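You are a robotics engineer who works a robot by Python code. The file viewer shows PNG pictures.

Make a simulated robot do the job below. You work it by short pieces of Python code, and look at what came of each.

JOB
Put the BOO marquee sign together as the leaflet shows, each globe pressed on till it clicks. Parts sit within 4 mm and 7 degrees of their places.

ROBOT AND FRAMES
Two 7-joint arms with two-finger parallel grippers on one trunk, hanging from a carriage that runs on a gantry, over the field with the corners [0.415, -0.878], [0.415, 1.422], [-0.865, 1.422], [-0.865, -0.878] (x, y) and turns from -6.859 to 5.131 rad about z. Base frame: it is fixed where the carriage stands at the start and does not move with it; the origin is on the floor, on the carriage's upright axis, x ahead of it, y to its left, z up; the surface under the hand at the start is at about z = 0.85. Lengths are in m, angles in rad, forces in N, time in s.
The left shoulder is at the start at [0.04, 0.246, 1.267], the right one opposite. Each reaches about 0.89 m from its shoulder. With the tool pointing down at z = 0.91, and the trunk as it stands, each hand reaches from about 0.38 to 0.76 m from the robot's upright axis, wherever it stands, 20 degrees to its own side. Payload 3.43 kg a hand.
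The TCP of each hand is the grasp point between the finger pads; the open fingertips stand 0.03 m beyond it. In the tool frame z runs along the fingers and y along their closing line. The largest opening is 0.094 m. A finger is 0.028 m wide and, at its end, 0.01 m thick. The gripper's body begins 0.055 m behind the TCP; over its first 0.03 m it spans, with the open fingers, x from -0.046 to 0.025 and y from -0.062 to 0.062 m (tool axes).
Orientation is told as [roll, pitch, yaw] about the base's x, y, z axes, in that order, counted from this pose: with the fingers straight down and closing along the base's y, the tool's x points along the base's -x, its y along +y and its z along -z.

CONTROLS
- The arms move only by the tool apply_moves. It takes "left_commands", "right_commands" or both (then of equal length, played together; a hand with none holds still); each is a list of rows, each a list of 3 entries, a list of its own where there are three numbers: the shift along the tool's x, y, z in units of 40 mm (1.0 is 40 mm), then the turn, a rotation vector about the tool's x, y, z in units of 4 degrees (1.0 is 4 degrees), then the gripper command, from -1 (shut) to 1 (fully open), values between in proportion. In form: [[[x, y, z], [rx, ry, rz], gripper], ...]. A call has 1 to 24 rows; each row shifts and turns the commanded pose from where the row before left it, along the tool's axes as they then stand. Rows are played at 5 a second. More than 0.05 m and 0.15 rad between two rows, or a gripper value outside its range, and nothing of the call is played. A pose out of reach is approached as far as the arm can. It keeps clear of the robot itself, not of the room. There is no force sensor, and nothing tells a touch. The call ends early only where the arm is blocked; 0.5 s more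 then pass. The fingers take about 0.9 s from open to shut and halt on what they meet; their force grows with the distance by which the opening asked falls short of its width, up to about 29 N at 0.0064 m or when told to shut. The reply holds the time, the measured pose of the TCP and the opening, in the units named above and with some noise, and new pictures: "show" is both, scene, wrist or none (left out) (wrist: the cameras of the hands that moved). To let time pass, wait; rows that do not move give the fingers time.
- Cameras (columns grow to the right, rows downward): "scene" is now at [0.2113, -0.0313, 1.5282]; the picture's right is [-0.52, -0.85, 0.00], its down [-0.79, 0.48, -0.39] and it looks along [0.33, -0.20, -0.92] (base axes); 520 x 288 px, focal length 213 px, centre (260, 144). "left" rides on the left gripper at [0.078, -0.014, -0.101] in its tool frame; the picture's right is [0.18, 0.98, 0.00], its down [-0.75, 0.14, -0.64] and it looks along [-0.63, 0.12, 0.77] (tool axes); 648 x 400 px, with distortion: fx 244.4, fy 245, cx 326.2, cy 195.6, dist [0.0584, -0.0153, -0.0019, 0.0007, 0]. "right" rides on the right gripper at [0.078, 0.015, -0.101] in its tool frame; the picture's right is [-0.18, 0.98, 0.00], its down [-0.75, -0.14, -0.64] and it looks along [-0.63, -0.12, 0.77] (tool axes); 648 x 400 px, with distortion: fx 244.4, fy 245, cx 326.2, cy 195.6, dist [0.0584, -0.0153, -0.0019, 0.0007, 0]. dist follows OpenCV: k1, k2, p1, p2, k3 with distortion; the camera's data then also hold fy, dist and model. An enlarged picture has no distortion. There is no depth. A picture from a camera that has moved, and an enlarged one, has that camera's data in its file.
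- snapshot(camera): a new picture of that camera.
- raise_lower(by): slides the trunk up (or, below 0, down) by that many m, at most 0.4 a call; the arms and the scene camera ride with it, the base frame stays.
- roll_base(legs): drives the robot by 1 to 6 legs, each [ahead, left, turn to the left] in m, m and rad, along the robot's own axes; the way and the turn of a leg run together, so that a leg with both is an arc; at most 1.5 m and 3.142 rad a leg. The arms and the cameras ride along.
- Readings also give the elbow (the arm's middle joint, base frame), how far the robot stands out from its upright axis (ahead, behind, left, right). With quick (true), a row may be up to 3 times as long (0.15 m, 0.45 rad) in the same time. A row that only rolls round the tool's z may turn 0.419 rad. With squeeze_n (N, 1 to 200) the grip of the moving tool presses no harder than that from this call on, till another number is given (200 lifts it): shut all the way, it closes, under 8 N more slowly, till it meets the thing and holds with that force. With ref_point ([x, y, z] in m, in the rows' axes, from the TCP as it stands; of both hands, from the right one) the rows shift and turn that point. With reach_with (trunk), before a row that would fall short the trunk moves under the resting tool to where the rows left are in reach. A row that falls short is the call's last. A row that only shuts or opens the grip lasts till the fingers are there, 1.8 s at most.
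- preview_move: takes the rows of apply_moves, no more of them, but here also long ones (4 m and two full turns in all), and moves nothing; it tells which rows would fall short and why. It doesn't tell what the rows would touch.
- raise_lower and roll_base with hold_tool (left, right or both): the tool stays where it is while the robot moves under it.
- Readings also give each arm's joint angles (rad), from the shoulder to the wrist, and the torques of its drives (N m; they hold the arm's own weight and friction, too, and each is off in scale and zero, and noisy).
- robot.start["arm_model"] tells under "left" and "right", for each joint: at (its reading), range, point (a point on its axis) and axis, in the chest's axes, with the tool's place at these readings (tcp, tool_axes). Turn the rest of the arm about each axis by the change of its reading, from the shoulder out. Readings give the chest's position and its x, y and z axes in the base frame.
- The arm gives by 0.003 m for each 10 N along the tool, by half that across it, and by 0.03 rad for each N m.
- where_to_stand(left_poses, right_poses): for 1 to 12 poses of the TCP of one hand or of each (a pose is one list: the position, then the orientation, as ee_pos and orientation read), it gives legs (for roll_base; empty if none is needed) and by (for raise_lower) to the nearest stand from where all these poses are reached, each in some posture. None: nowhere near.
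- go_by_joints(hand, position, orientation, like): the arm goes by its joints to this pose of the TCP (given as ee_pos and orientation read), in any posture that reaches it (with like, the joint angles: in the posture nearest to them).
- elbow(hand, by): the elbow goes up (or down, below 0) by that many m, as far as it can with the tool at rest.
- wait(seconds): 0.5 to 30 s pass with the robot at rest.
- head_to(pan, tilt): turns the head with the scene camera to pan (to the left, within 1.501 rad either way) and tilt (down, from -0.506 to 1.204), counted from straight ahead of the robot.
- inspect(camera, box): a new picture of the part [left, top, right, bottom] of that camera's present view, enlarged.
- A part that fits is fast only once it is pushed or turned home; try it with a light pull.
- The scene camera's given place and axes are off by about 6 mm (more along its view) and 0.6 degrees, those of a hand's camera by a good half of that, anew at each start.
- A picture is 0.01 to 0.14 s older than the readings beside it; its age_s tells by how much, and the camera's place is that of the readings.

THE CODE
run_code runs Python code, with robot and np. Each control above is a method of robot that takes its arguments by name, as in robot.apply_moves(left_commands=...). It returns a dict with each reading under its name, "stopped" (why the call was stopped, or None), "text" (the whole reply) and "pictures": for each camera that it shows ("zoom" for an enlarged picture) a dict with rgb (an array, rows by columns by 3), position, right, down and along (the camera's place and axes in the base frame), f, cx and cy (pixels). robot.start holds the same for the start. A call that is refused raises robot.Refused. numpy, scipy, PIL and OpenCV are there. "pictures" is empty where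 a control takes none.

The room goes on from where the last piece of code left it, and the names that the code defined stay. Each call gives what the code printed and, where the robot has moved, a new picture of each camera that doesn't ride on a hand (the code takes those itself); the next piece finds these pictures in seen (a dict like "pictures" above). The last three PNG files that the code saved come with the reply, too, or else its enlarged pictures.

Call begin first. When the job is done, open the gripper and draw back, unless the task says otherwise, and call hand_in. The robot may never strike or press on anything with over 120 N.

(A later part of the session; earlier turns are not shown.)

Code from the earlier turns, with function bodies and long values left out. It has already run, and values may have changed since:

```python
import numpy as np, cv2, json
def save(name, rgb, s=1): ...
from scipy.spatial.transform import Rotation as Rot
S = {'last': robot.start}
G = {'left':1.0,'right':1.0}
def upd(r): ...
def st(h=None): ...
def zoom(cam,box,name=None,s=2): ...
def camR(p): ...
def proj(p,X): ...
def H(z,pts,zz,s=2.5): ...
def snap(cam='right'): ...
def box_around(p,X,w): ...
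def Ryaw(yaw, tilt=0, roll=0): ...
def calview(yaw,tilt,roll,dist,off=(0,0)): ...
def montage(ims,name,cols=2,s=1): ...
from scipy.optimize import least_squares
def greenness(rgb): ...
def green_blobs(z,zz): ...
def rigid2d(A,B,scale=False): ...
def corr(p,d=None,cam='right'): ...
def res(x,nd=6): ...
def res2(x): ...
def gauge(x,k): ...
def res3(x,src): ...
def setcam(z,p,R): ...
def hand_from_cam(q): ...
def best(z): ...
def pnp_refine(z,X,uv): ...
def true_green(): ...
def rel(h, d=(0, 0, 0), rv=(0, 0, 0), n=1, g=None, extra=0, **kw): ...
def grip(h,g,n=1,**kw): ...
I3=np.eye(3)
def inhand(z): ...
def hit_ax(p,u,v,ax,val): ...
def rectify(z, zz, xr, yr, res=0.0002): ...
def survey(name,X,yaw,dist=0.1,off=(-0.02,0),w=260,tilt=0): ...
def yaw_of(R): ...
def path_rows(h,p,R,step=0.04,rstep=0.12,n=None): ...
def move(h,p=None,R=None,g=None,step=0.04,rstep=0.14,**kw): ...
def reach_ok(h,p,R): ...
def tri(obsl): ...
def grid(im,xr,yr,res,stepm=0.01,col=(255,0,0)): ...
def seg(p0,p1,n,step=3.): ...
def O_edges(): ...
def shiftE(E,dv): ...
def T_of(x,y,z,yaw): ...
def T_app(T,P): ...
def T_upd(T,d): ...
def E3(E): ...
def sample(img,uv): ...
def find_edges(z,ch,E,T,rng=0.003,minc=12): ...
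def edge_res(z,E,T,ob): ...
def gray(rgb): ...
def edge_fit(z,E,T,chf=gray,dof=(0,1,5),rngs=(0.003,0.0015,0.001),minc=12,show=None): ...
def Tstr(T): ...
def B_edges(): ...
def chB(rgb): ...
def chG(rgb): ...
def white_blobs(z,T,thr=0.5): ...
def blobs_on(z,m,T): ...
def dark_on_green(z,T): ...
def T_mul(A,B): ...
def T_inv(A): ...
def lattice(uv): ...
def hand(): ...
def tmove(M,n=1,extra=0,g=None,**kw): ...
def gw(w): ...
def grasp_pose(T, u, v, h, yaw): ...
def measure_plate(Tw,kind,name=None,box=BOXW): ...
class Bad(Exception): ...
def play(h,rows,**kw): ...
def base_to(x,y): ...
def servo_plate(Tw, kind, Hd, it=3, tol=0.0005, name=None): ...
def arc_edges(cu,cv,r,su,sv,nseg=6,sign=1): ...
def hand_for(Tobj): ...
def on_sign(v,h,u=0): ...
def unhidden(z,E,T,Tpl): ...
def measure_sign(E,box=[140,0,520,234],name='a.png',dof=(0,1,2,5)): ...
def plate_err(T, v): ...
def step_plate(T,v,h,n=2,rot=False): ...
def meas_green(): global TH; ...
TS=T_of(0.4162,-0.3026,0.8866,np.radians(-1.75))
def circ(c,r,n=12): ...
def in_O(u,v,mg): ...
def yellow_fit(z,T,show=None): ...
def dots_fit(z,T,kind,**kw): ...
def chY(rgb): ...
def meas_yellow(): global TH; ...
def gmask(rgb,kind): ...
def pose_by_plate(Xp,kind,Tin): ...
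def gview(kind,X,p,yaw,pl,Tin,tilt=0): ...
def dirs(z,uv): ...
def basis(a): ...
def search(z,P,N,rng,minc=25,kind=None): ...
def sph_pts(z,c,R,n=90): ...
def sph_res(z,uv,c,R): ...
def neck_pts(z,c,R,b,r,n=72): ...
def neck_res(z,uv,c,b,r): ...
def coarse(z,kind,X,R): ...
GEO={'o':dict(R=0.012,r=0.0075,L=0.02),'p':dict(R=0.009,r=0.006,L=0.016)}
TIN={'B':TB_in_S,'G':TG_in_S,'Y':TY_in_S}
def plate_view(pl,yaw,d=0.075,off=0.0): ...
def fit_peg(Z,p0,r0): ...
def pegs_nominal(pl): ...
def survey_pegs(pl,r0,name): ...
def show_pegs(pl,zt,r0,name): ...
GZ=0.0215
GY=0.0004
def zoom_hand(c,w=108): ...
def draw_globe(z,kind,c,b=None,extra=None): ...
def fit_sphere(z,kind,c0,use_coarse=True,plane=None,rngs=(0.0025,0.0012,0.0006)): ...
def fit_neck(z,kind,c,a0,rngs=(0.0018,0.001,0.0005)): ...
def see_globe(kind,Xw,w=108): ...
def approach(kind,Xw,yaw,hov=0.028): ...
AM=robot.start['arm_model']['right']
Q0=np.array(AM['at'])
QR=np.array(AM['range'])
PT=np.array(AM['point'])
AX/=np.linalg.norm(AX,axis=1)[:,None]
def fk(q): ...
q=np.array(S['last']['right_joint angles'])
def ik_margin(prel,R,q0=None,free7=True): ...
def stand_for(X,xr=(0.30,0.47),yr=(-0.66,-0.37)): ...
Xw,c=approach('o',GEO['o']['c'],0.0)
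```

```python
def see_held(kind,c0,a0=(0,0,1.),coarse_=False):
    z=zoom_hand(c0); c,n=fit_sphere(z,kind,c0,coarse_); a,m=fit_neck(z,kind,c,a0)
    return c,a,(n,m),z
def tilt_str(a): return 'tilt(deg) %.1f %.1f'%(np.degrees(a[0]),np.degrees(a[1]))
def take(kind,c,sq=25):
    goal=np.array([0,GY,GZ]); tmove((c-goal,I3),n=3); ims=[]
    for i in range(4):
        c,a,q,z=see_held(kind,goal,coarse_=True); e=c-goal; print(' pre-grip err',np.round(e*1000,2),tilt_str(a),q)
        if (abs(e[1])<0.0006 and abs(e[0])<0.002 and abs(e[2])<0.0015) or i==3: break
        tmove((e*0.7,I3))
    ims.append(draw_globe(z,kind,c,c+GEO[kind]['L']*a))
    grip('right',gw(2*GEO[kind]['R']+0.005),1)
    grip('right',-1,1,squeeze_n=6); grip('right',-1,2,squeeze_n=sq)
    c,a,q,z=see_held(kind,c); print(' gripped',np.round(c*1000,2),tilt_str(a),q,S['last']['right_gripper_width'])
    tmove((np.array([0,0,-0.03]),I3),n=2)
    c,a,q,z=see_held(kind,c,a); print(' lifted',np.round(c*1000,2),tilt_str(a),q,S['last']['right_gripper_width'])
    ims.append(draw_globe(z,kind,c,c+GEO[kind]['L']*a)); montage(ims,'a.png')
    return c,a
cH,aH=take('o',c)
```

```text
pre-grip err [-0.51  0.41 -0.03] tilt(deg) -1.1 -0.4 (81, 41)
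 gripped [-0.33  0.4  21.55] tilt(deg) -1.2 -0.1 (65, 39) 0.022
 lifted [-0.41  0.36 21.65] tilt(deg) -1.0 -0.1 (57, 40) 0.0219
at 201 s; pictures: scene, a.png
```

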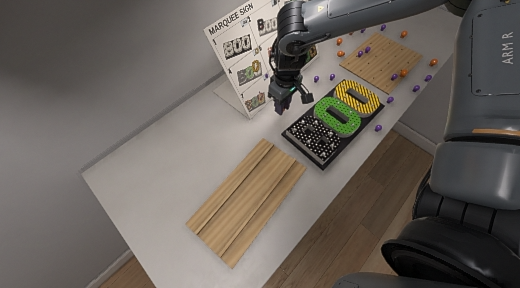

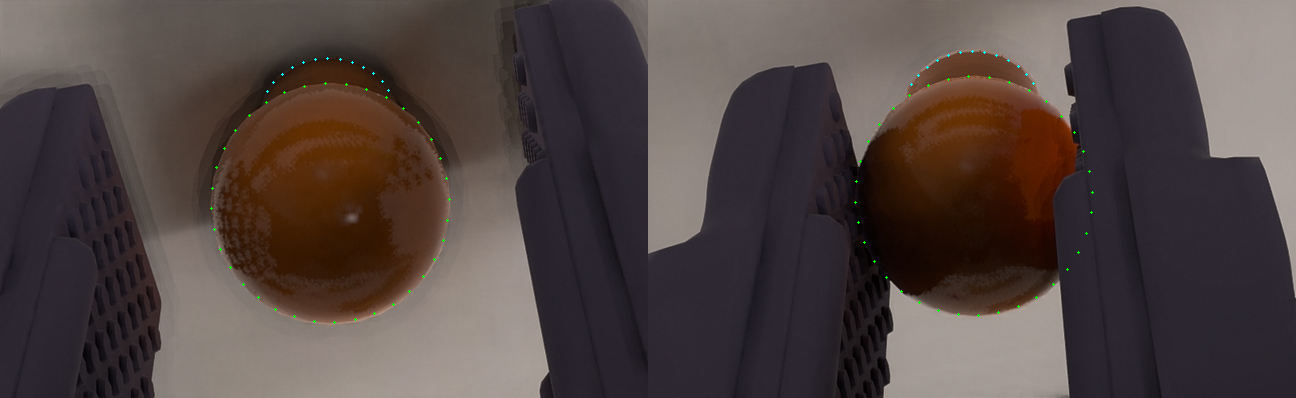

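```python
def peg_local(pl,i): p=pegs_nominal(pl)[i].copy(); p[2]=0; return p
def peg_world(pl,i): return T_app(T_mul(TS,TIN[pl]),peg_local(pl,i))
def see_plate(pl,i,w=300):
    T0=T_mul(T_inv(hand()),T_mul(TS,TIN[pl])); pg=T_app(T0,peg_local(pl,i))
    z=zoom_hand(0.5*(pg+T0[0]),w); T,q=dots_fit(z,T0,pl)
    return T,q,z
def state(kind,pl,i,cH,aH,refit=True):
    T,q,zp=see_plate(pl,i); g=GEO[kind]
    c,a,qq,z=see_held(kind,cH,aH)
    if not refit or qq[1]<12: a=aH
    b=c+g['L']*a; Ti=T_inv(T); pg=peg_local(pl,i)
    eb=T_app(Ti,b)-pg; ec=T_app(Ti,c)-pg-[0,0,g['L']]; aw=Ti[1]@a
    t=np.arange(16)*np.pi/8; ring=T_app(T,pg+np.c_[0.0028*np.cos(t),0.0028*np.sin(t),0.007+0*t]*[1 if kind=='o' else 0.7,1 if kind=='o' else 0.7,1])
    s=dict(T=T,c=c,a=a,eb=eb,ec=ec,aw=aw,q=q,qq=qq,im=draw_globe(z,kind,c,b,ring),zp=zp)
    return s
def pr(s,tag=''): print(' %s neck'%tag,np.round(s['eb']*1000,2),'ctr',np.round(s['ec']*1000,2),'inhand',np.round(s['c']*1000,2),tilt_str(s['a']),s['q'],s['qq'])
def pmove(s,d,n=1): tmove((s['T'][1]@np.array(d,float),I3),n=n)
def to_peg(kind,pl,i,yaw,cH,aH):
    X=peg_world(pl,i); R=T_mul(TS,(np.zeros(3),Ryaw(yaw)))[1]; g=GEO[kind]
    p,Rn=hand()
    if p[2]<0.975: move('right',[p[0],p[1],0.985],Rn)
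    stand_for(X)
    tgt=X-R@(cH+g['L']*aH)
    move('right',[tgt[0],tgt[1],0.985],R)
    move('right',tgt+[0,0,0.02],R,step=0.02)
    s=state(kind,pl,i,cH,aH); pr(s,'hover')
    return s
s=to_peg('o','B',0,0.0,cH,aH)
montage([s['im'],s['zp']['rgb']],'a.png')
```

```text
base [0.1081, 0.2494, 0.006]
 hover neck [-1.1  -0.15 20.06] ctr [-0.92 -0.26 20.06] inhand [-0.45  0.3  21.65] tilt(deg) 0.6 0.4 (53, 0.04) (55, 43)
at 206 s; pictures: scene, a.png
```

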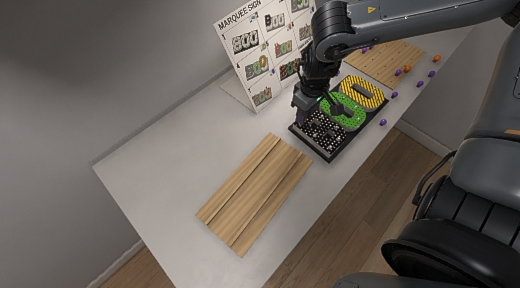

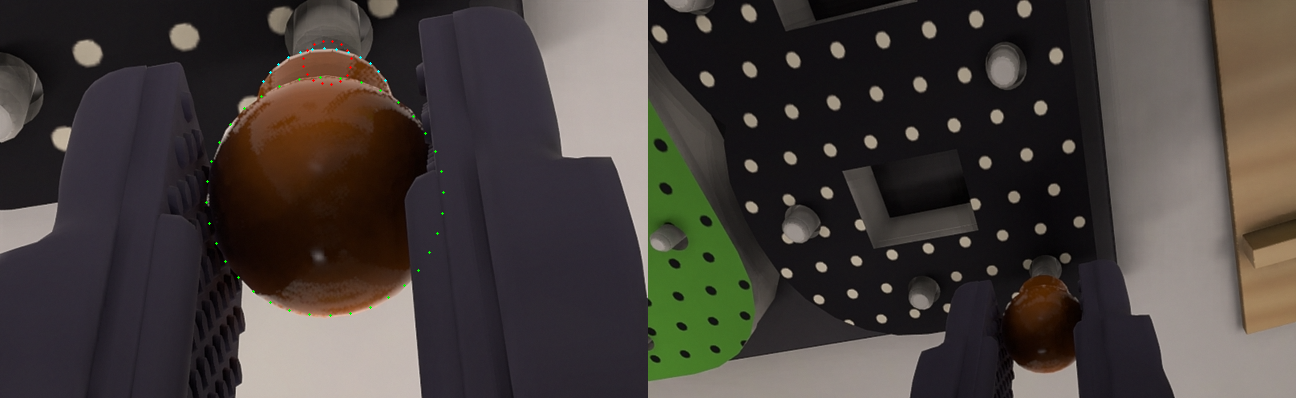

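```python
def align(kind,pl,i,s,h=0.0095,tol=0.00045,it=6):
    for k in range(it):
        e=0.5*(s['eb']+s['ec'])
        if np.linalg.norm(e[:2])<tol and abs(e[2]-h)<0.0012: break
        gain=1.0 if k==0 else 0.6
        pmove(s,[-e[0]*gain,-e[1]*gain,(h-e[2]) if abs(e[2]-h)>0.0008 else 0],n=2 if k==0 else 1)
        s=state(kind,pl,i,s['c'],s['a']); pr(s,'align')
    return s
s=align('o','B',0,s); ims=[s['im']]
for h in (0.005,0.002):
    pmove(s,[0,0,h-s['eb'][2]],n=2); s=state('o','B',0,s['c'],s['a']); pr(s,'down'); ims.append(s['im'])
    if abs(s['eb'][2]-h)>0.0015: break
montage(ims,'a.png'); print(S['last']['right_joint torques'])
```

```text
align neck [-0.23  0.54 10.99] ctr [-0.01  0.43 10.99] inhand [-0.44  0.32 21.59] tilt(deg) 0.7 0.4 (49, 0.05) (63, 46)
 align neck [ 0.5  -0.05  9.36] ctr [ 0.64 -0.12  9.35] inhand [-0.34  0.36 21.51] tilt(deg) 0.5 0.3 (48, 0.05) (63, 42)
 align neck [ 0.35 -0.03  9.56] ctr [ 0.47 -0.06  9.56] inhand [-0.2   0.42 21.27] tilt(deg) 0.4 0.2 (48, 0.04) (64, 43)
 down neck [0.24 0.19 4.89] ctr [ 0.68 -0.04  4.88] inhand [-1.01  0.15 22.39] tilt(deg) 1.5 0.9 (48, 0.05) (58, 47)
 down neck [-0.25  0.42  1.21] ctr [0.34 0.17 1.2 ] inhand [-1.21  0.11 22.67] tilt(deg) 1.7 0.7 (47, 0.06) (56, 48)
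[12.0, 11.75, 8.63, -1.23, -0.02, 0.1, 0.06]
at 209 s; pictures: scene, a.png
```

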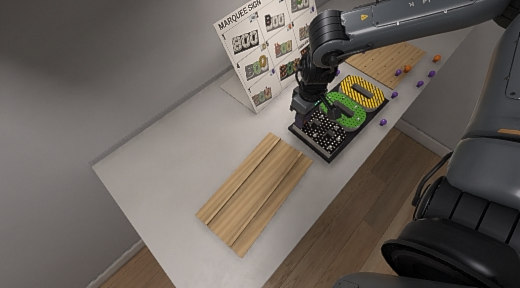

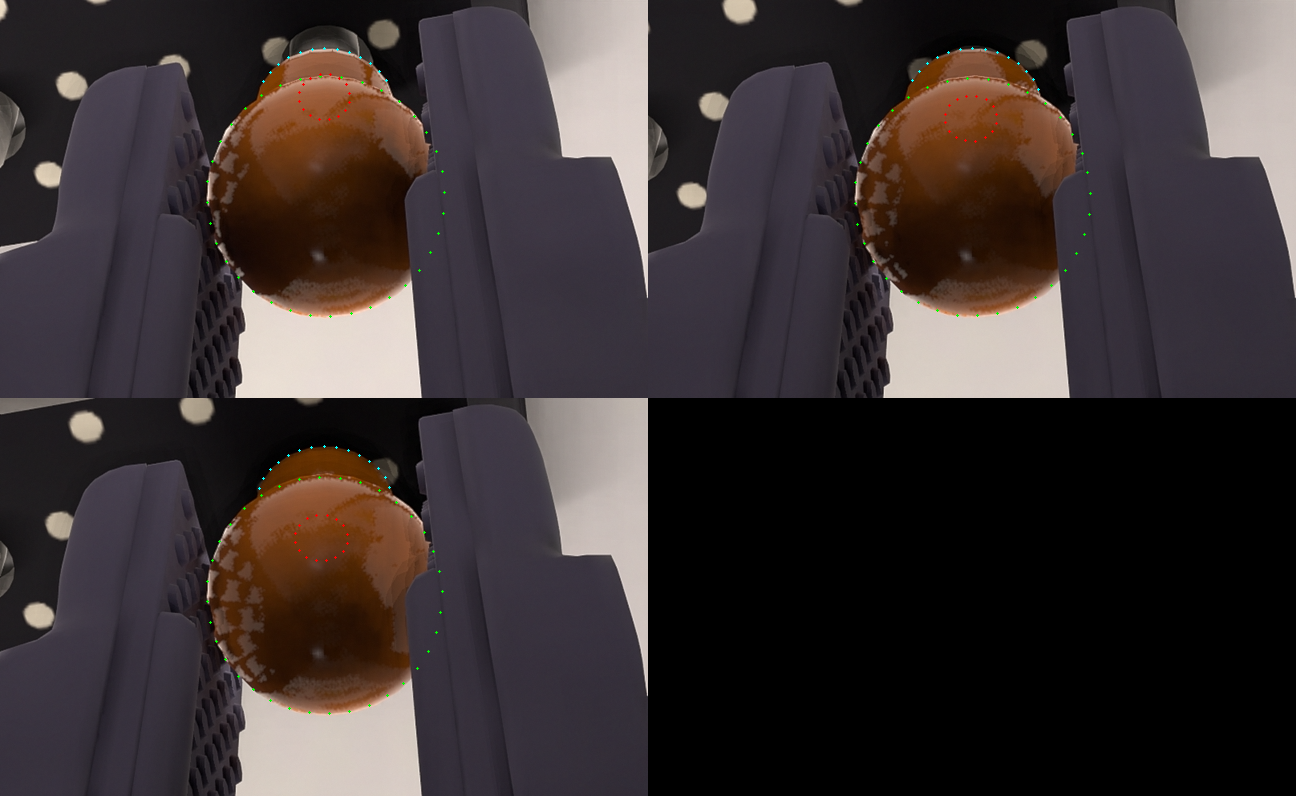

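```python
def see_held(kind,c0,a0=(0,0,1.),coarse_=False,fix=False):
    z=zoom_hand(c0); pl=(np.array(c0),np.array([1.,0,0]),8000) if fix else None
    c,n=fit_sphere(z,kind,c0,coarse_,plane=pl); a,m=fit_neck(z,kind,c,a0)
    return c,a,(n,m),z
def state(kind,pl,i,cH,aH):
    T,q,zp=see_plate(pl,i); g=GEO[kind]
    c,a,qq,z=see_held(kind,cH,aH,fix=True); c[0]=cH[0]
    if qq[1]<12: a=aH
    b=c+g['L']*a; Ti=T_inv(T); pg=peg_local(pl,i)
    eb=T_app(Ti,b)-pg; ec=T_app(Ti,c)-pg-[0,0,g['L']]; aw=Ti[1]@a
    t=np.arange(16)*np.pi/8; rr=0.0028 if kind=='o' else 0.0019; ring=T_app(T,pg+np.c_[rr*np.cos(t),rr*np.sin(t),0.007+0*t])
    return dict(T=T,c=c,a=a,eb=eb,ec=ec,aw=aw,q=q,qq=qq,im=draw_globe(z,kind,c,b,ring),zp=zp,hz=Ti[0][2])
s=state('o','B',0,cH,aH); pr(s)
ims=[]
for k in range(5):
    pmove(s,[0,0,-0.0013]); s=state('o','B',0,s['c'],s['a']); pr(s,'press %.1f hz %.2f'%(1.3*(k+1),s['hz']*1000)); print('    ',S['last']['right_joint torques'],hand()[0][2]); ims.append(s['im'])
montage(ims,'a.png',cols=3,s=0.7)
```

```text
neck [-0.71  0.49  2.3 ] ctr [-0.46  0.38  2.29] inhand [-0.41  0.33 21.59] tilt(deg) 0.6 0.2 (48, 0.05) (53, 45)
 press 1.3 hz 39.64 neck [-0.52  0.57  1.32] ctr [-0.28  0.44  1.32] inhand [-0.41  0.34 21.58] tilt(deg) 0.5 0.2 (48, 0.05) (54, 42)
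     [11.79, 11.51, 7.72, -1.35, -0.08, -0.05, 0.07] 0.9315
 press 2.6 hz 38.82 neck [-0.46  0.55  0.49] ctr [-0.27  0.45  0.49] inhand [-0.41  0.36 21.59] tilt(deg) 0.4 0.1 (46, 0.05) (55, 41)
     [12.39, 11.37, 7.82, -1.11, -0.17, 0.06, 0.1] 0.9311
 press 3.9 hz 38.79 neck [-0.44  0.54  0.46] ctr [-0.24  0.42  0.46] inhand [-0.41  0.36 21.59] tilt(deg) 0.4 0.1 (46, 0.05) (55, 40)
     [10.07, 11.06, 6.85, -1.42, 0.2, -0.31, 0.1] 0.931
 press 5.2 hz 38.72 neck [-0.41  0.51  0.4 ] ctr [-0.23  0.4   0.4 ] inhand [-0.41  0.36 21.59] tilt(deg) 0.4 0.1 (45, 0.05) (54, 39)
     [10.01, 10.17, 5.43, -1.36, -0.31, -0.59, 0.11] 0.931
 press 6.5 hz 38.82 neck [-0.42  0.49  0.5 ] ctr [-0.24  0.36  0.5 ] inhand [-0.41  0.37 21.58] tilt(deg) 0.4 0.1 (45, 0.05) (53, 39)
     [8.42, 9.61, 4.73, -1.65, -0.03, -0.55, 0.06] 0.9311
at 211 s; pictures: scene, a.png
```

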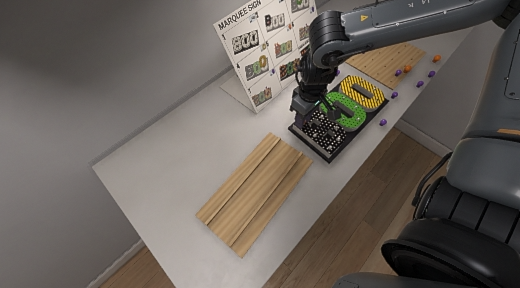

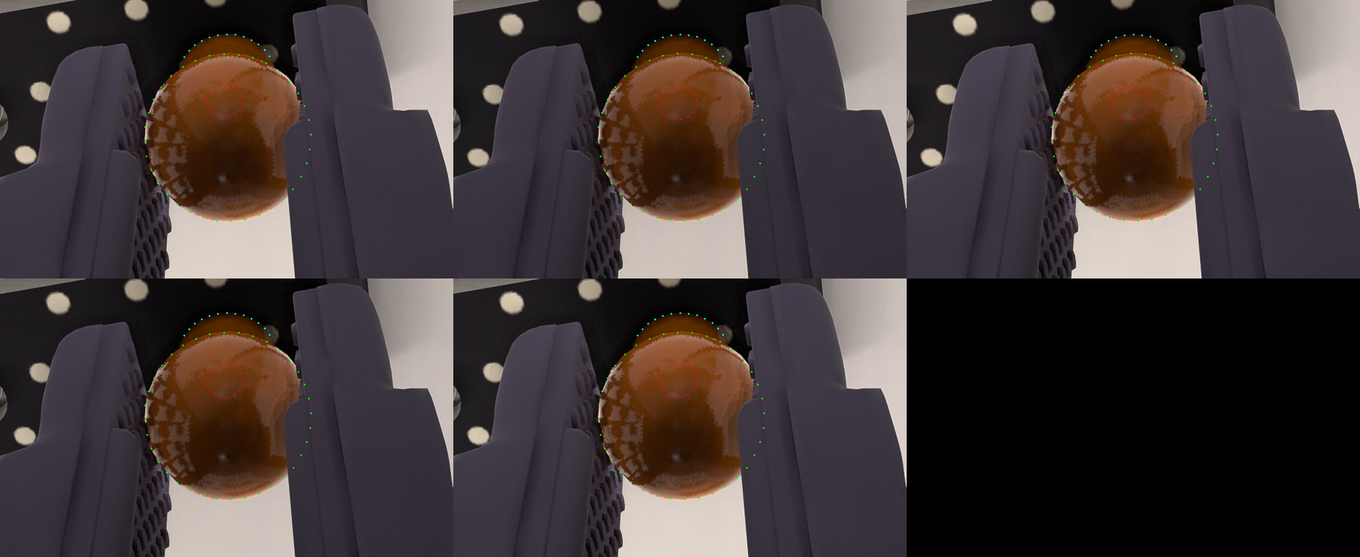

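```python
for k in range(3):
    pmove(s,[0,0,-0.0013]); s=state('o','B',0,s['c'],s['a']); pr(s,'press %.1f hz %.2f'%(6.5+1.3*(k+1),s['hz']*1000)); print('    ',S['last']['right_joint torques'],hand()[0][2])
pmove(s,[0,0,0.008],n=2); s=state('o','B',0,s['c'],s['a']); pr(s,'unload hz %.2f'%(s['hz']*1000)); print('    ',S['last']['right_joint torques'],hand()[0][2])
save('a.png',s['im'])
```

```text
press 7.8 hz 38.81 neck [-0.41  0.46  0.49] ctr [-0.23  0.34  0.49] inhand [-0.41  0.37 21.59] tilt(deg) 0.4 0.0 (46, 0.05) (54, 41)
     [7.54, 10.02, 4.48, -1.86, -0.01, -0.73, 0.05] 0.9311
 press 9.1 hz 38.81 neck [-0.41  0.48  0.49] ctr [-0.19  0.36  0.49] inhand [-0.41  0.36 21.58] tilt(deg) 0.4 0.1 (45, 0.04) (55, 41)
     [7.04, 9.3, 4.17, -2.2, 0.6, -1.07, 0.12] 0.9311
 press 10.4 hz 38.81 neck [-0.41  0.5   0.49] ctr [-0.2   0.38  0.49] inhand [-0.41  0.37 21.59] tilt(deg) 0.3 0.1 (45, 0.05) (56, 40)
     [5.97, 9.24, 3.6, -2.35, 0.89, -1.19, 0.1] 0.9311
 unload hz 39.04 neck [-0.25  0.12  0.73] ctr [-0.08  0.04  0.73] inhand [-0.41  0.36 21.57] tilt(deg) 0.3 -0.0 (45, 0.04) (56, 40)
     [12.13, 10.74, 7.1, -1.42, -0.08, -0.04, 0.11] 0.9313
at 213 s; pictures: scene, a.png
```

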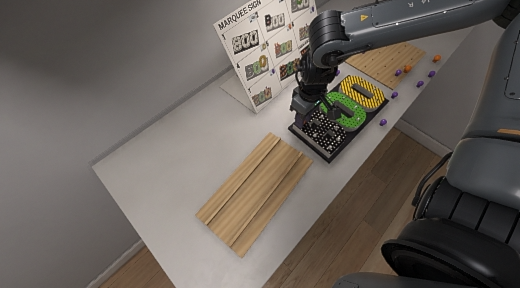

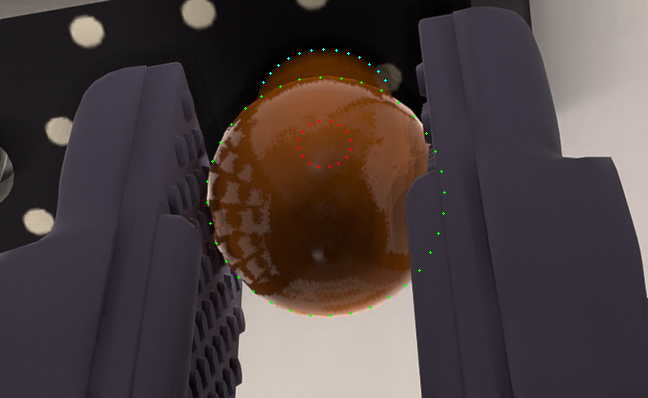

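```python
grip('right',-1,2,squeeze_n=2); print(S['last']['right_gripper_width'])
s=state('o','B',0,s['c'],s['a']); pr(s,'light hz %.2f'%(s['hz']*1000))
for k in range(3):
    pmove(s,[0,0,0.0012]); s=state('o','B',0,s['c'],s['a']); pr(s,'pull hz %.2f'%(s['hz']*1000)); print('    ',S['last']['right_joint torques'],S['last']['right_gripper_width'])
save('a.png',s['im'])
```

```text
0.0231
 light hz 39.05 neck [-0.25  0.12  0.75] ctr [-0.14  0.13  0.75] inhand [-0.41  0.47 21.57] tilt(deg) 0.1 -0.3 (46, 0.05) (60, 41)
 pull hz 39.02 neck [-0.25  0.12  0.73] ctr [-0.13  0.12  0.73] inhand [-0.41  0.47 21.55] tilt(deg) 0.2 -0.3 (45, 0.05) (61, 40)
     [13.01, 10.76, 7.76, -0.78, -0.23, -0.07, 0.12] 0.0231
 pull hz 39.09 neck [-0.24  0.1   0.79] ctr [-0.15  0.09  0.79] inhand [-0.41  0.46 21.57] tilt(deg) 0.0 -0.3 (46, 0.05) (58, 41)
     [14.19, 11.4, 9.17, -1.26, -0.18, 0.05, 0.1] 0.0231
 pull hz 39.13 neck [-0.25  0.12  0.77] ctr [-0.15  0.14  0.77] inhand [-0.41  0.49 21.62] tilt(deg) -0.0 -0.0 (45, 0.05) (56, 41)
     [14.08, 11.59, 9.15, -1.63, -0.18, -0.01, 0.13] 0.0231
at 215 s; pictures: scene, a.png
```

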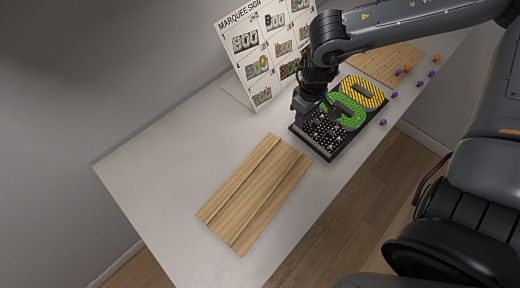

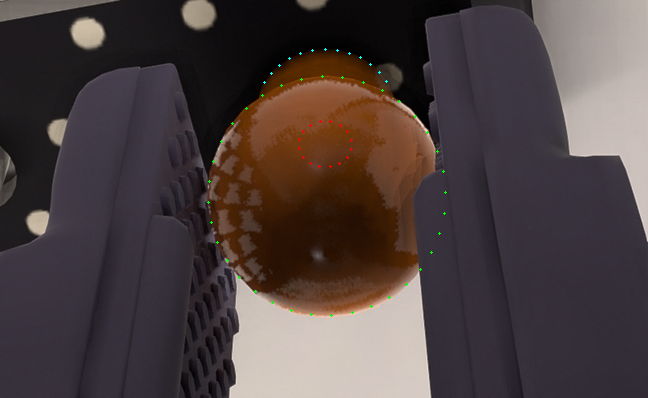

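```python
print(hand()[0],Tstr(T_mul(hand(),s['T'])))
pmove(s,[0,0,-0.0025])
grip('right',gw(0.030),2)
tmove((np.array([0,0,-0.025]),I3),n=2)
def verify(kind,pl,i):
    T,q,zp=see_plate(pl,i); g=GEO[kind]; c0=T_app(T,peg_local(pl,i)+[0,0,g['L']]); z=zoom_hand(c0)
    c,n=fit_sphere(z,kind,c0,False); a,m=fit_neck(z,kind,c,T[1]@[0,0,-1.])
    e=T_app(T_inv(T),c)-peg_local(pl,i)-[0,0,g['L']]
    print(' seated: centre off',np.round(e*1000,2),tilt_str(T[1].T@a),n,m,'| sign',Tstr(T_mul(T_mul(hand(),T),T_inv(TIN[pl]))))
    return draw_globe(z,kind,c,c+g['L']*a),zp['rgb']
montage(verify('o','B',0),'a.png')
tmove((np.array([0,0,-0.04]),I3))
r=upd(robot.head_to(pan=-0.9,tilt=1.0))
```

```text
[ 0.4782 -0.1584  0.933 ] [ 419.72 -190.76  893.64] rpy(deg) [ 0.41  0.01 -1.88]
 seated: centre off [-0.36  0.14  1.11] tilt(deg) 0.1 0.1 87 33 | sign [ 414.98 -302.54  886.18] rpy(deg) [ 0.05  0.1  -1.66]
at 219 s; pictures: scene, a.png
```

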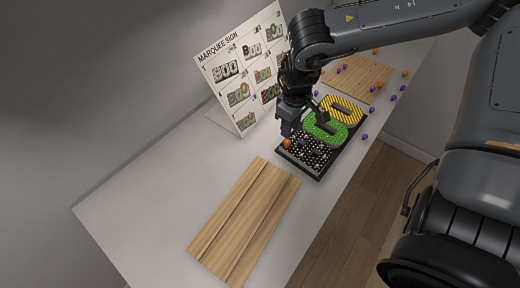

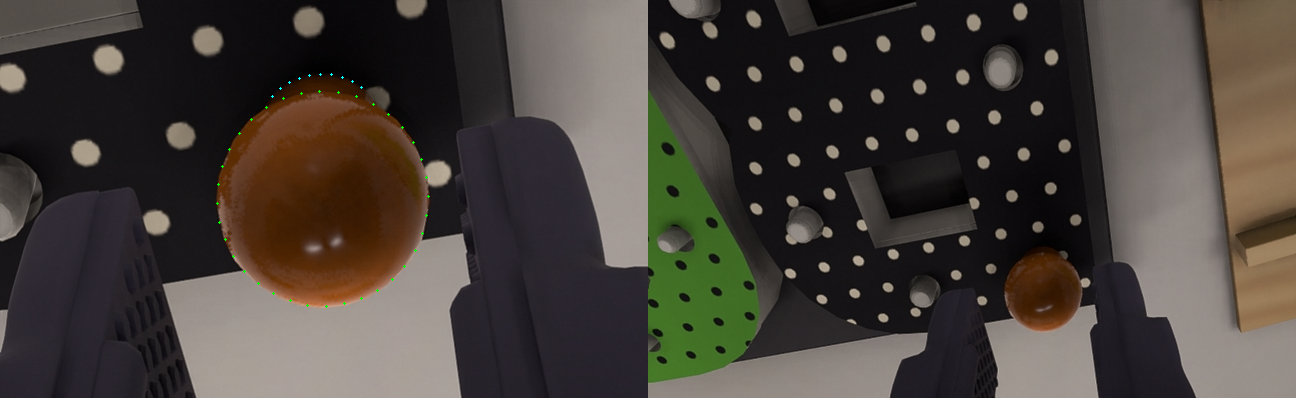

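```python
move('right',[0.48,-0.20,1.03],Ryaw(0))
r=upd(robot.head_to(pan=-0.5,tilt=0.3)); h1=r['pictures']['scene']; save('a.png',h1['rgb'],2)
base_to(0.0,-0.25)
r=upd(robot.head_to(pan=-0.5,tilt=0.3)); h2=r['pictures']['scene']; save('b.png',h2['rgb'],2)
move('right',[0.33,-0.70,1.06],Ryaw(0),g=1)
W1=best(snap()); save('c.png',W1['rgb'],2)
r=upd(robot.head_to(pan=-0.6,tilt=1.05)); st()
```

```text
left [0.2961 0.2709 1.1299] [-0.004 -0.003  0.009] w 0.094 q [0.339, 2.197, -0.206, 2.026, -1.457, 0.611, 1.885] elb [0.0028, 0.2684, 1.3909]
right [ 0.3309 -0.7008  1.0589] [0.004 0.001 0.003] w 0.0939 q [0.14, 2.157, -0.108, 2.222, -1.23, 0.489, 2.243] elb [0.0556, -0.7841, 1.3887]
t 228.7 base [0.0019, -0.2504, 0.012] chest [0.0022, -0.253, 1.1985]
at 229 s; pictures: scene, a.png, b.png, c.png
```

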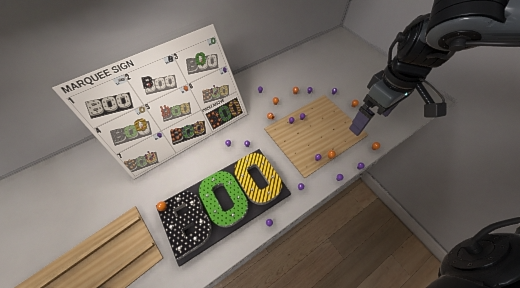

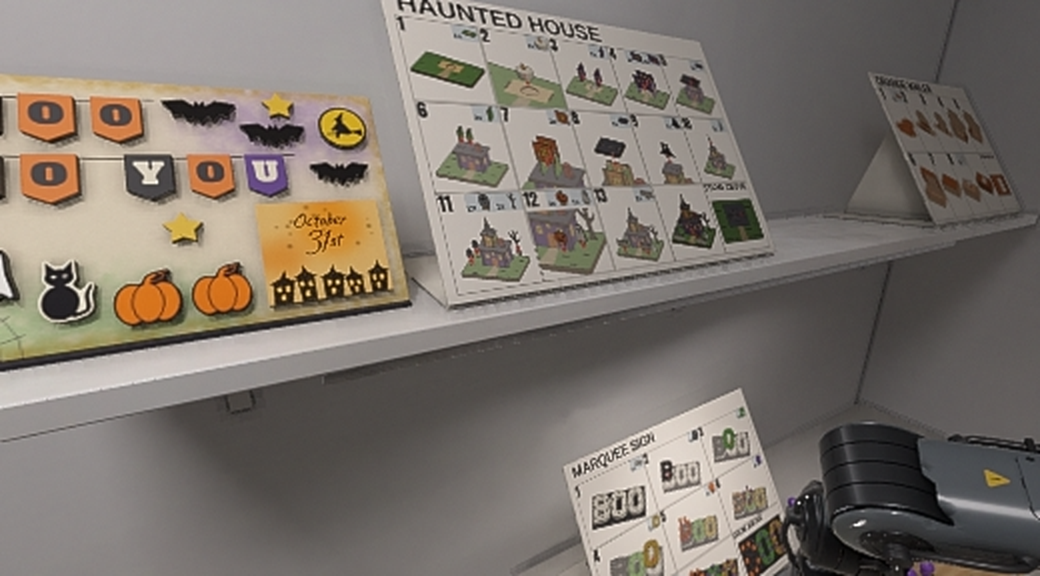

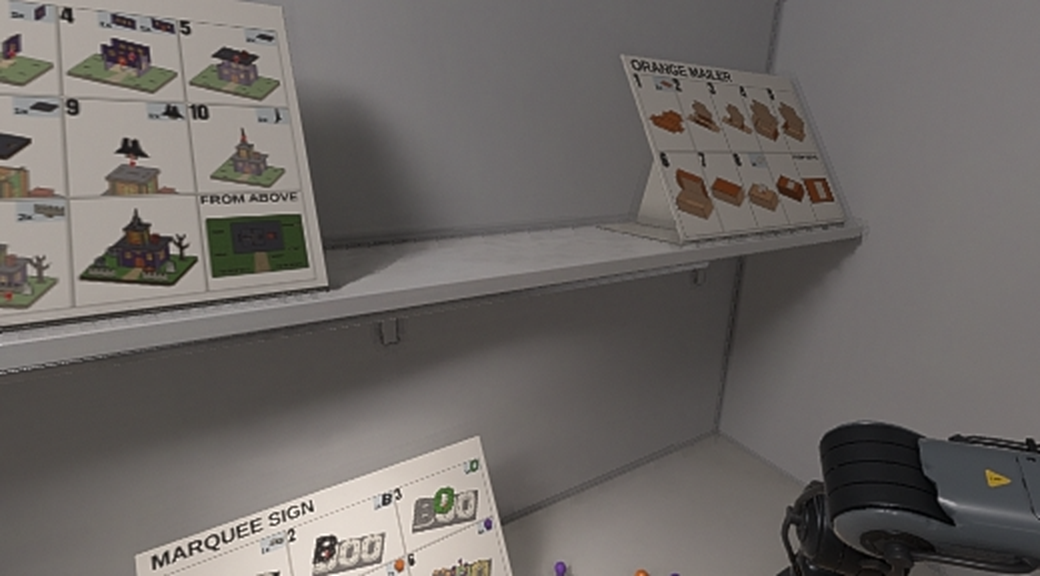

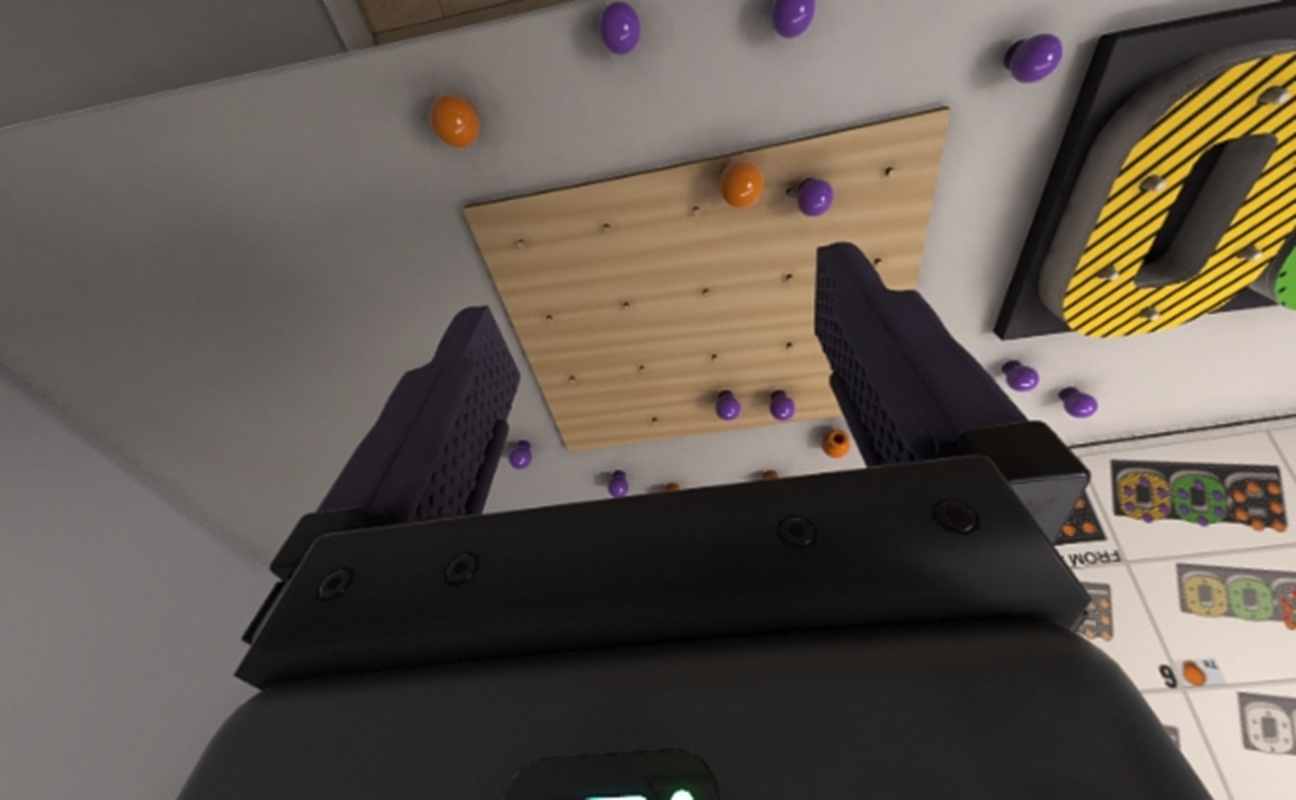

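```python
print('shelf',tri([(h1,775/2,254/2),(h2,329/2,287/2)]),tri([(h1,933/2,224/2),(h2,682/2,241/2)]),tri([(h1,1036/2,224/2),(h2,860/2,249/2)]))
print('leaflet top',tri([(h1,741/2,389/2),(h2,479/2,437/2)]),tri([(h1,564/2,465/2),(h2,135/2,556/2)]))
print('corner',tri([(h1,858/2,403/2),(h2,716/2,433/2)]))
print('orange',H(W1,[(455,121),(742,185),(836,443)],0.87,2))
print('purple',H(W1,[(621,27),(794,13),(1037,57),(815,197),(728,407),(782,407),(521,456),(618,487),(1023,378),(1081,403)],0.868,2))
z=zoom('scene',[215,75,395,235],'a.png',2.5)
```

```text
shelf (array([ 0.6593, -0.3181,  1.4193]), np.float64(0.0007163748298084336)) (array([ 0.6656, -0.7753,  1.4206]), np.float64(0.0007583161854500446)) (array([ 0.6266, -1.1771,  1.3865]), np.float64(0.01090664306649763))
leaflet top (array([ 0.7889, -0.5101,  1.1091]), np.float64(0.0005268019777190762)) (array([ 0.7694, -0.0926,  1.1136]), np.float64(0.001211147372619986))
corner (array([ 0.8547, -1.2029,  0.836 ]), np.float64(0.0012486143550007624))
orange [[ 0.2935 -0.797   0.87  ]
 [ 0.3522 -0.6513  0.87  ]
 [ 0.5784 -0.5864  0.87  ]]
purple [[ 0.2713 -0.7034  0.868 ]
 [ 0.2814 -0.6231  0.868 ]
 [ 0.322  -0.5076  0.868 ]
 [ 0.3677 -0.6098  0.868 ]
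 [ 0.5222 -0.6725  0.868 ]
 [ 0.5303 -0.6301  0.868 ]
 [ 0.5457 -0.8554  0.868 ]
 [ 0.6032 -0.7819  0.868 ]
 [ 0.5343 -0.454   0.868 ]
 [ 0.5693 -0.4041  0.868 ]]
at 229 s; pictures: a.png
```

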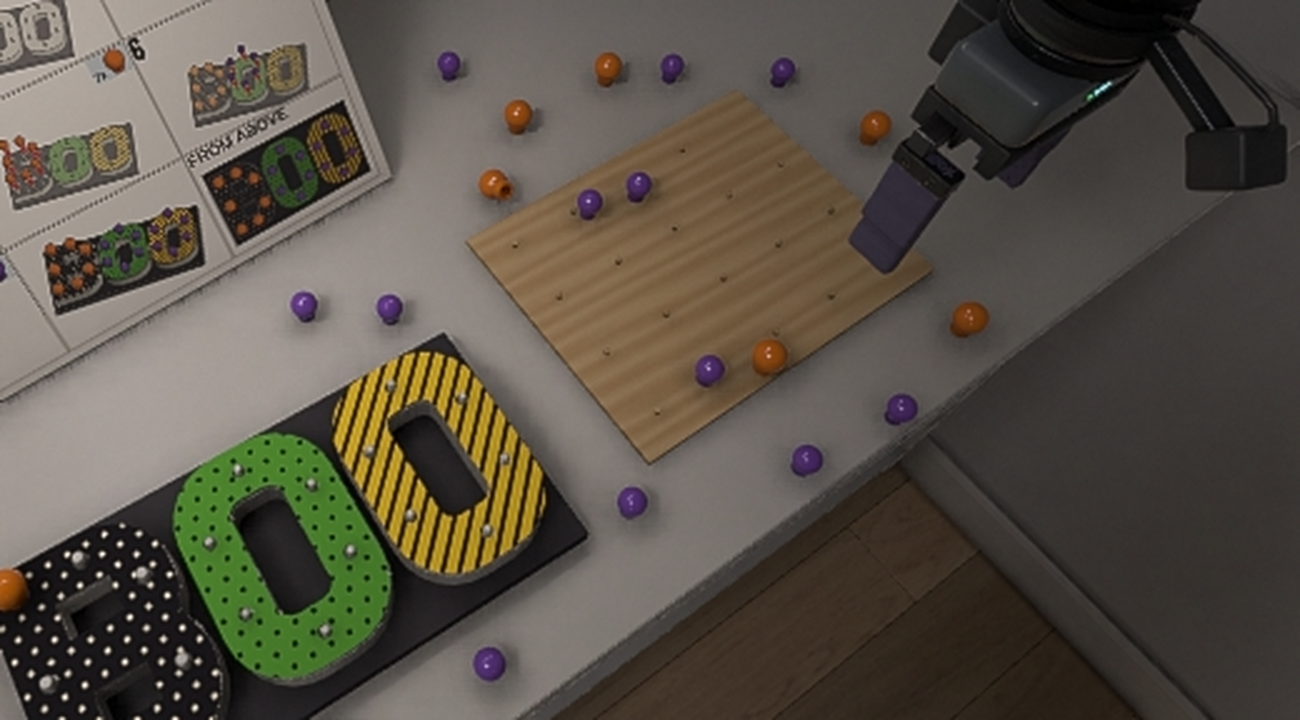

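```python
bx,by,_=S['last']['robot x, y, heading']
ok,t=reach_ok('left',[bx+0.17,by+0.58,1.10],Ryaw(0)); print(t)
if ok: move('left',[bx+0.17,by+0.58,1.10],Ryaw(0))
st('left')
def stand_for(X,xr=(0.29,0.47),yr=(-0.64,-0.37),force=False):
    bx,by,_=S['last']['robot x, y, heading']; rx,ry=X[0]-bx,X[1]-by
    if xr[0]<=rx<=xr[1] and yr[0]<=ry<=yr[1] and not force: return
    nx=X[0]-np.clip(rx,xr[0]+0.03,xr[1]-0.025); ry2=np.clip(ry,yr[0]+0.04,yr[1]-0.04); ny=X[1]-ry2
    p,R=hand(); assert p[2]>0.96
    move('right',[0.36+bx,ry2+by,max(p[2],0.985)],R)
    base_to(nx,ny); print('base',S['last']['robot x, y, heading'])
def up():
    p,R=hand()
    if p[2]<0.975: move('right',[p[0],p[1],0.985],R)
def fetch(kind,X,yaw):
    up(); X=np.array(X,float); stand_for(X)
    R=Ryaw(yaw); G['right']=gw(2*GEO[kind]['R']+0.016)
    ok,t=reach_ok('right',[X[0],X[1],0.975],R)
    if not ok: raise Bad(t)
    move('right',[X[0],X[1],0.975],R)
    Xw,c=approach(kind,X,yaw)
    assert np.linalg.norm(Xw-X)<0.02 and np.linalg.norm(c[:2])<0.006, (Xw,c)
    cH,aH=take(kind,c)
    assert abs(S['last']['right_gripper_width']-2*GEO[kind]['R'])<0.004
    return cH,aH
def take(kind,c,sq=25):
    goal=np.array([0,GY,GZ]); tmove((c-goal,I3),n=3); ims=[]
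    for i in range(5):
        c,a,q,z=see_held(kind,goal,coarse_=True); e=c-goal; print(' pre-grip err',np.round(e*1000,2),tilt_str(a),q)
        assert np.linalg.norm(e)<0.005 and q[0]>45
        if (abs(e[1])<0.0006 and abs(e[0])<0.002 and abs(e[2])<0.0015) or i==4: break
        tmove((e*0.6,I3))
    ims.append(draw_globe(z,kind,c,c+GEO[kind]['L']*a)); x0=c[0]
    grip('right',-1,1,squeeze_n=6); grip('right',-1,2,squeeze_n=sq)
    tmove((np.array([0,0,-0.03]),I3),n=2)
    c[1]=GY; c,a,q,z=see_held(kind,c,a,fix=True); c[0]=x0; print(' lifted',np.round(c*1000,2),tilt_str(a),q,S['last']['right_gripper_width'])
    ims.append(draw_globe(z,kind,c,c+GEO[kind]['L']*a)); S['pick_ims']=ims
    return c,a
cH,aH=fetch('o',[0.2935,-0.797,0.8695],0.0)
s=to_peg('o','B',1,0.0,cH,aH)
s=align('o','B',1,s)
montage(S['pick_ims']+[s['im'],s['zp']['rgb']],'a.png')
```

```text
every row is in reach
left [0.1724 0.329  1.1005] [-0.001  0.001  0.002] w 0.094 q [0.677, 2.461, -0.784, 2.145, -1.271, 0.597, 1.609] elb [-0.1039, 0.2208, 1.4068]
t 230.1 base [0.0019, -0.2504, 0.012] chest [0.0025, -0.253, 1.1984]
globe at [ 294.9 -796.8  871. ] axis [ 0.  0. -1.] (84, 26)
globe at [ 293.1 -796.   869.8] axis [ 0.01  0.01 -1.  ] (87, 31) in hand [-0.01 -0.34 43.18]
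 pre-grip err [-0.7   0.24  0.45] tilt(deg) 0.0 -0.2 (79, 42)
 lifted [-0.7   0.31 22.24] tilt(deg) -0.2 0.6 (56, 42) 0.0217
base [0.0347, 0.2146, 0.013]
 hover neck [-0.06  1.61 18.24] ctr [ 0.25  1.24 18.23] inhand [-0.7   0.28 22.41] tilt(deg) 0.8 1.2 (46, 0.05) (57, 44)
 align neck [-0.1  -0.91  9.42] ctr [ 0.22 -1.28  9.41] inhand [-0.7   0.28 22.38] tilt(deg) 0.9 1.2 (42, 0.05) (57, 45)
 align neck [-0.12 -0.57  9.79] ctr [ 0.19 -0.96  9.78] inhand [-0.7   0.25 22.39] tilt(deg) 0.9 1.3 (41, 0.05) (51, 43)
 align neck [-0.93 -0.03  9.81] ctr [-0.6  -0.46  9.8 ] inhand [-0.7   0.25 22.38] tilt(deg) 0.9 1.4 (42, 0.04) (52, 43)
 align neck [-0.5   0.77  9.77] ctr [-0.19  0.35  9.76] inhand [-0.7   0.25 22.4 ] tilt(deg) 0.9 1.3 (41, 0.05) (53, 45)
 align neck [0.39 0.31 9.76] ctr [ 0.71 -0.1   9.75] inhand [-0.7   0.25 22.39] tilt(deg) 0.9 1.3 (43, 0.05) (54, 44)
 align neck [0.39 0.3  9.71] ctr [ 0.7  -0.11  9.7 ] inhand [-0.7   0.25 22.4 ] tilt(deg) 0.8 1.3 (43, 0.05) (53, 44)
at 250 s; pictures: scene, a.png
```

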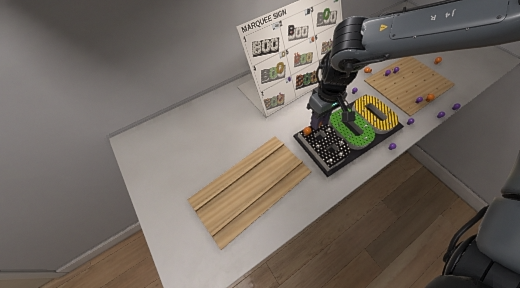

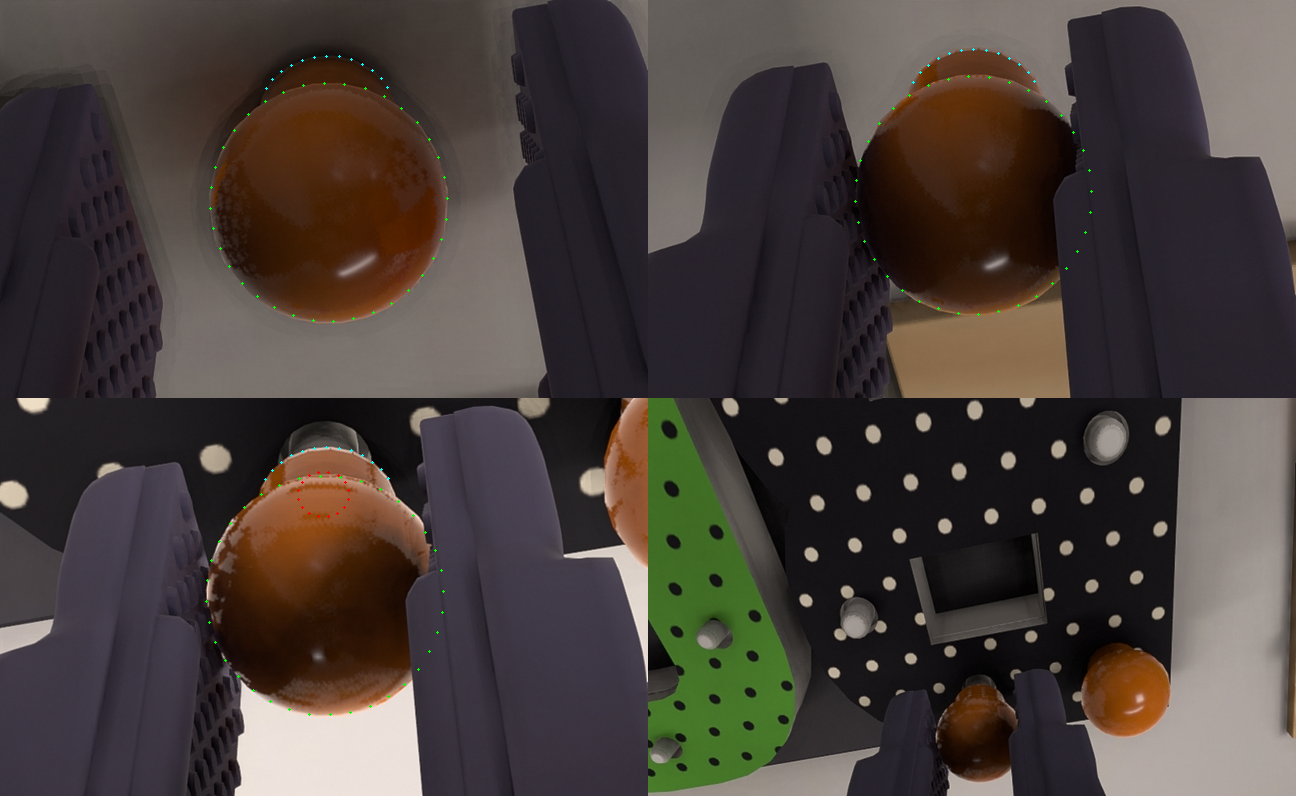

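```python
def press(kind,pl,i,s,over=0.0075):
    ims=[s['im']]; z0=s['c'][2]
    def upd_(tag):
        s2=state(kind,pl,i,s['c'],s['a']); pr(s2,tag); return s2
    for h in (0.0045,0.0015):
        pmove(s,[0,0,h-s['eb'][2]],n=2); s=upd_('down')
        if s['eb'][2]-h>0.0016 or np.linalg.norm(s['a'][:2])>0.12:
            pmove(s,[0,0,0.008],n=2); s=upd_('BACKED OFF'); S['s']=s; montage(ims+[s['im']],'a.png'); raise Bad('caught on peg')
    t0=S['last']['right_joint torques'][0]
    pmove(s,[0,0,-(s['eb'][2]-0.0005)-over],n=4); upd(robot.wait(seconds=0.5)); s=upd_('pressed'); hp=s['eb'][2]; ims.append(s['im'])
    print('   torque change',round(S['last']['right_joint torques'][0]-t0,1))
    pmove(s,[0,0,over-0.0005],n=2)
    grip('right',-1,2,squeeze_n=1)
    pmove(s,[0,0,0.003],n=2); s=upd_('pulled'); ims.append(s['im'])
    print('   torque change',round(S['last']['right_joint torques'][0]-t0,1),'width',S['last']['right_gripper_width'])
    locked=s['eb'][2]-hp<0.0009 and hp<0.0018
    S['s']=s
    if not locked:
        montage(ims,'a.png'); raise Bad('not locked?')
    grip('right',gw(2*GEO[kind]['R']+0.006),2,squeeze_n=25)
    tmove((np.array([0,0,-0.024]),I3),n=2)
    v=verify(kind,pl,i); montage(S['pick_ims']+ims+[v[1]],'a.png',cols=3,s=0.7)
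    up(); DONE.append((pl,i)); print('LOCKED',pl,i)
DONE=[('B',0)]
press('o','B',1,s)
```

```text
down neck [0.02 0.53 5.23] ctr [0.36 0.12 5.22] inhand [-0.7   0.25 22.37] tilt(deg) 1.0 1.3 (40, 0.05) (53, 46)
 down neck [-0.14  0.55  1.37] ctr [0.2  0.15 1.36] inhand [-0.7   0.25 22.32] tilt(deg) 1.0 1.3 (40, 0.05) (48, 46)
 pressed neck [-0.06  0.46  0.05] ctr [0.24 0.12 0.04] inhand [-0.7   0.27 22.3 ] tilt(deg) 0.9 1.2 (40, 0.05) (49, 45)
   torque change -5.7
 pulled neck [-0.02  0.13  0.18] ctr [ 0.27 -0.02  0.18] inhand [-0.7   0.33 24.02] tilt(deg) 0.6 0.5 (38, 0.04) (56, 44)
   torque change 1.9 width 0.0236
 seated: centre off [-0.47  0.23  1.33] tilt(deg) 0.4 0.1 86 28 | sign [ 414.36 -301.92  886.34] rpy(deg) [-0.05 -0.08 -1.46]
LOCKED B 1
at 258 s; pictures: scene, a.png
```

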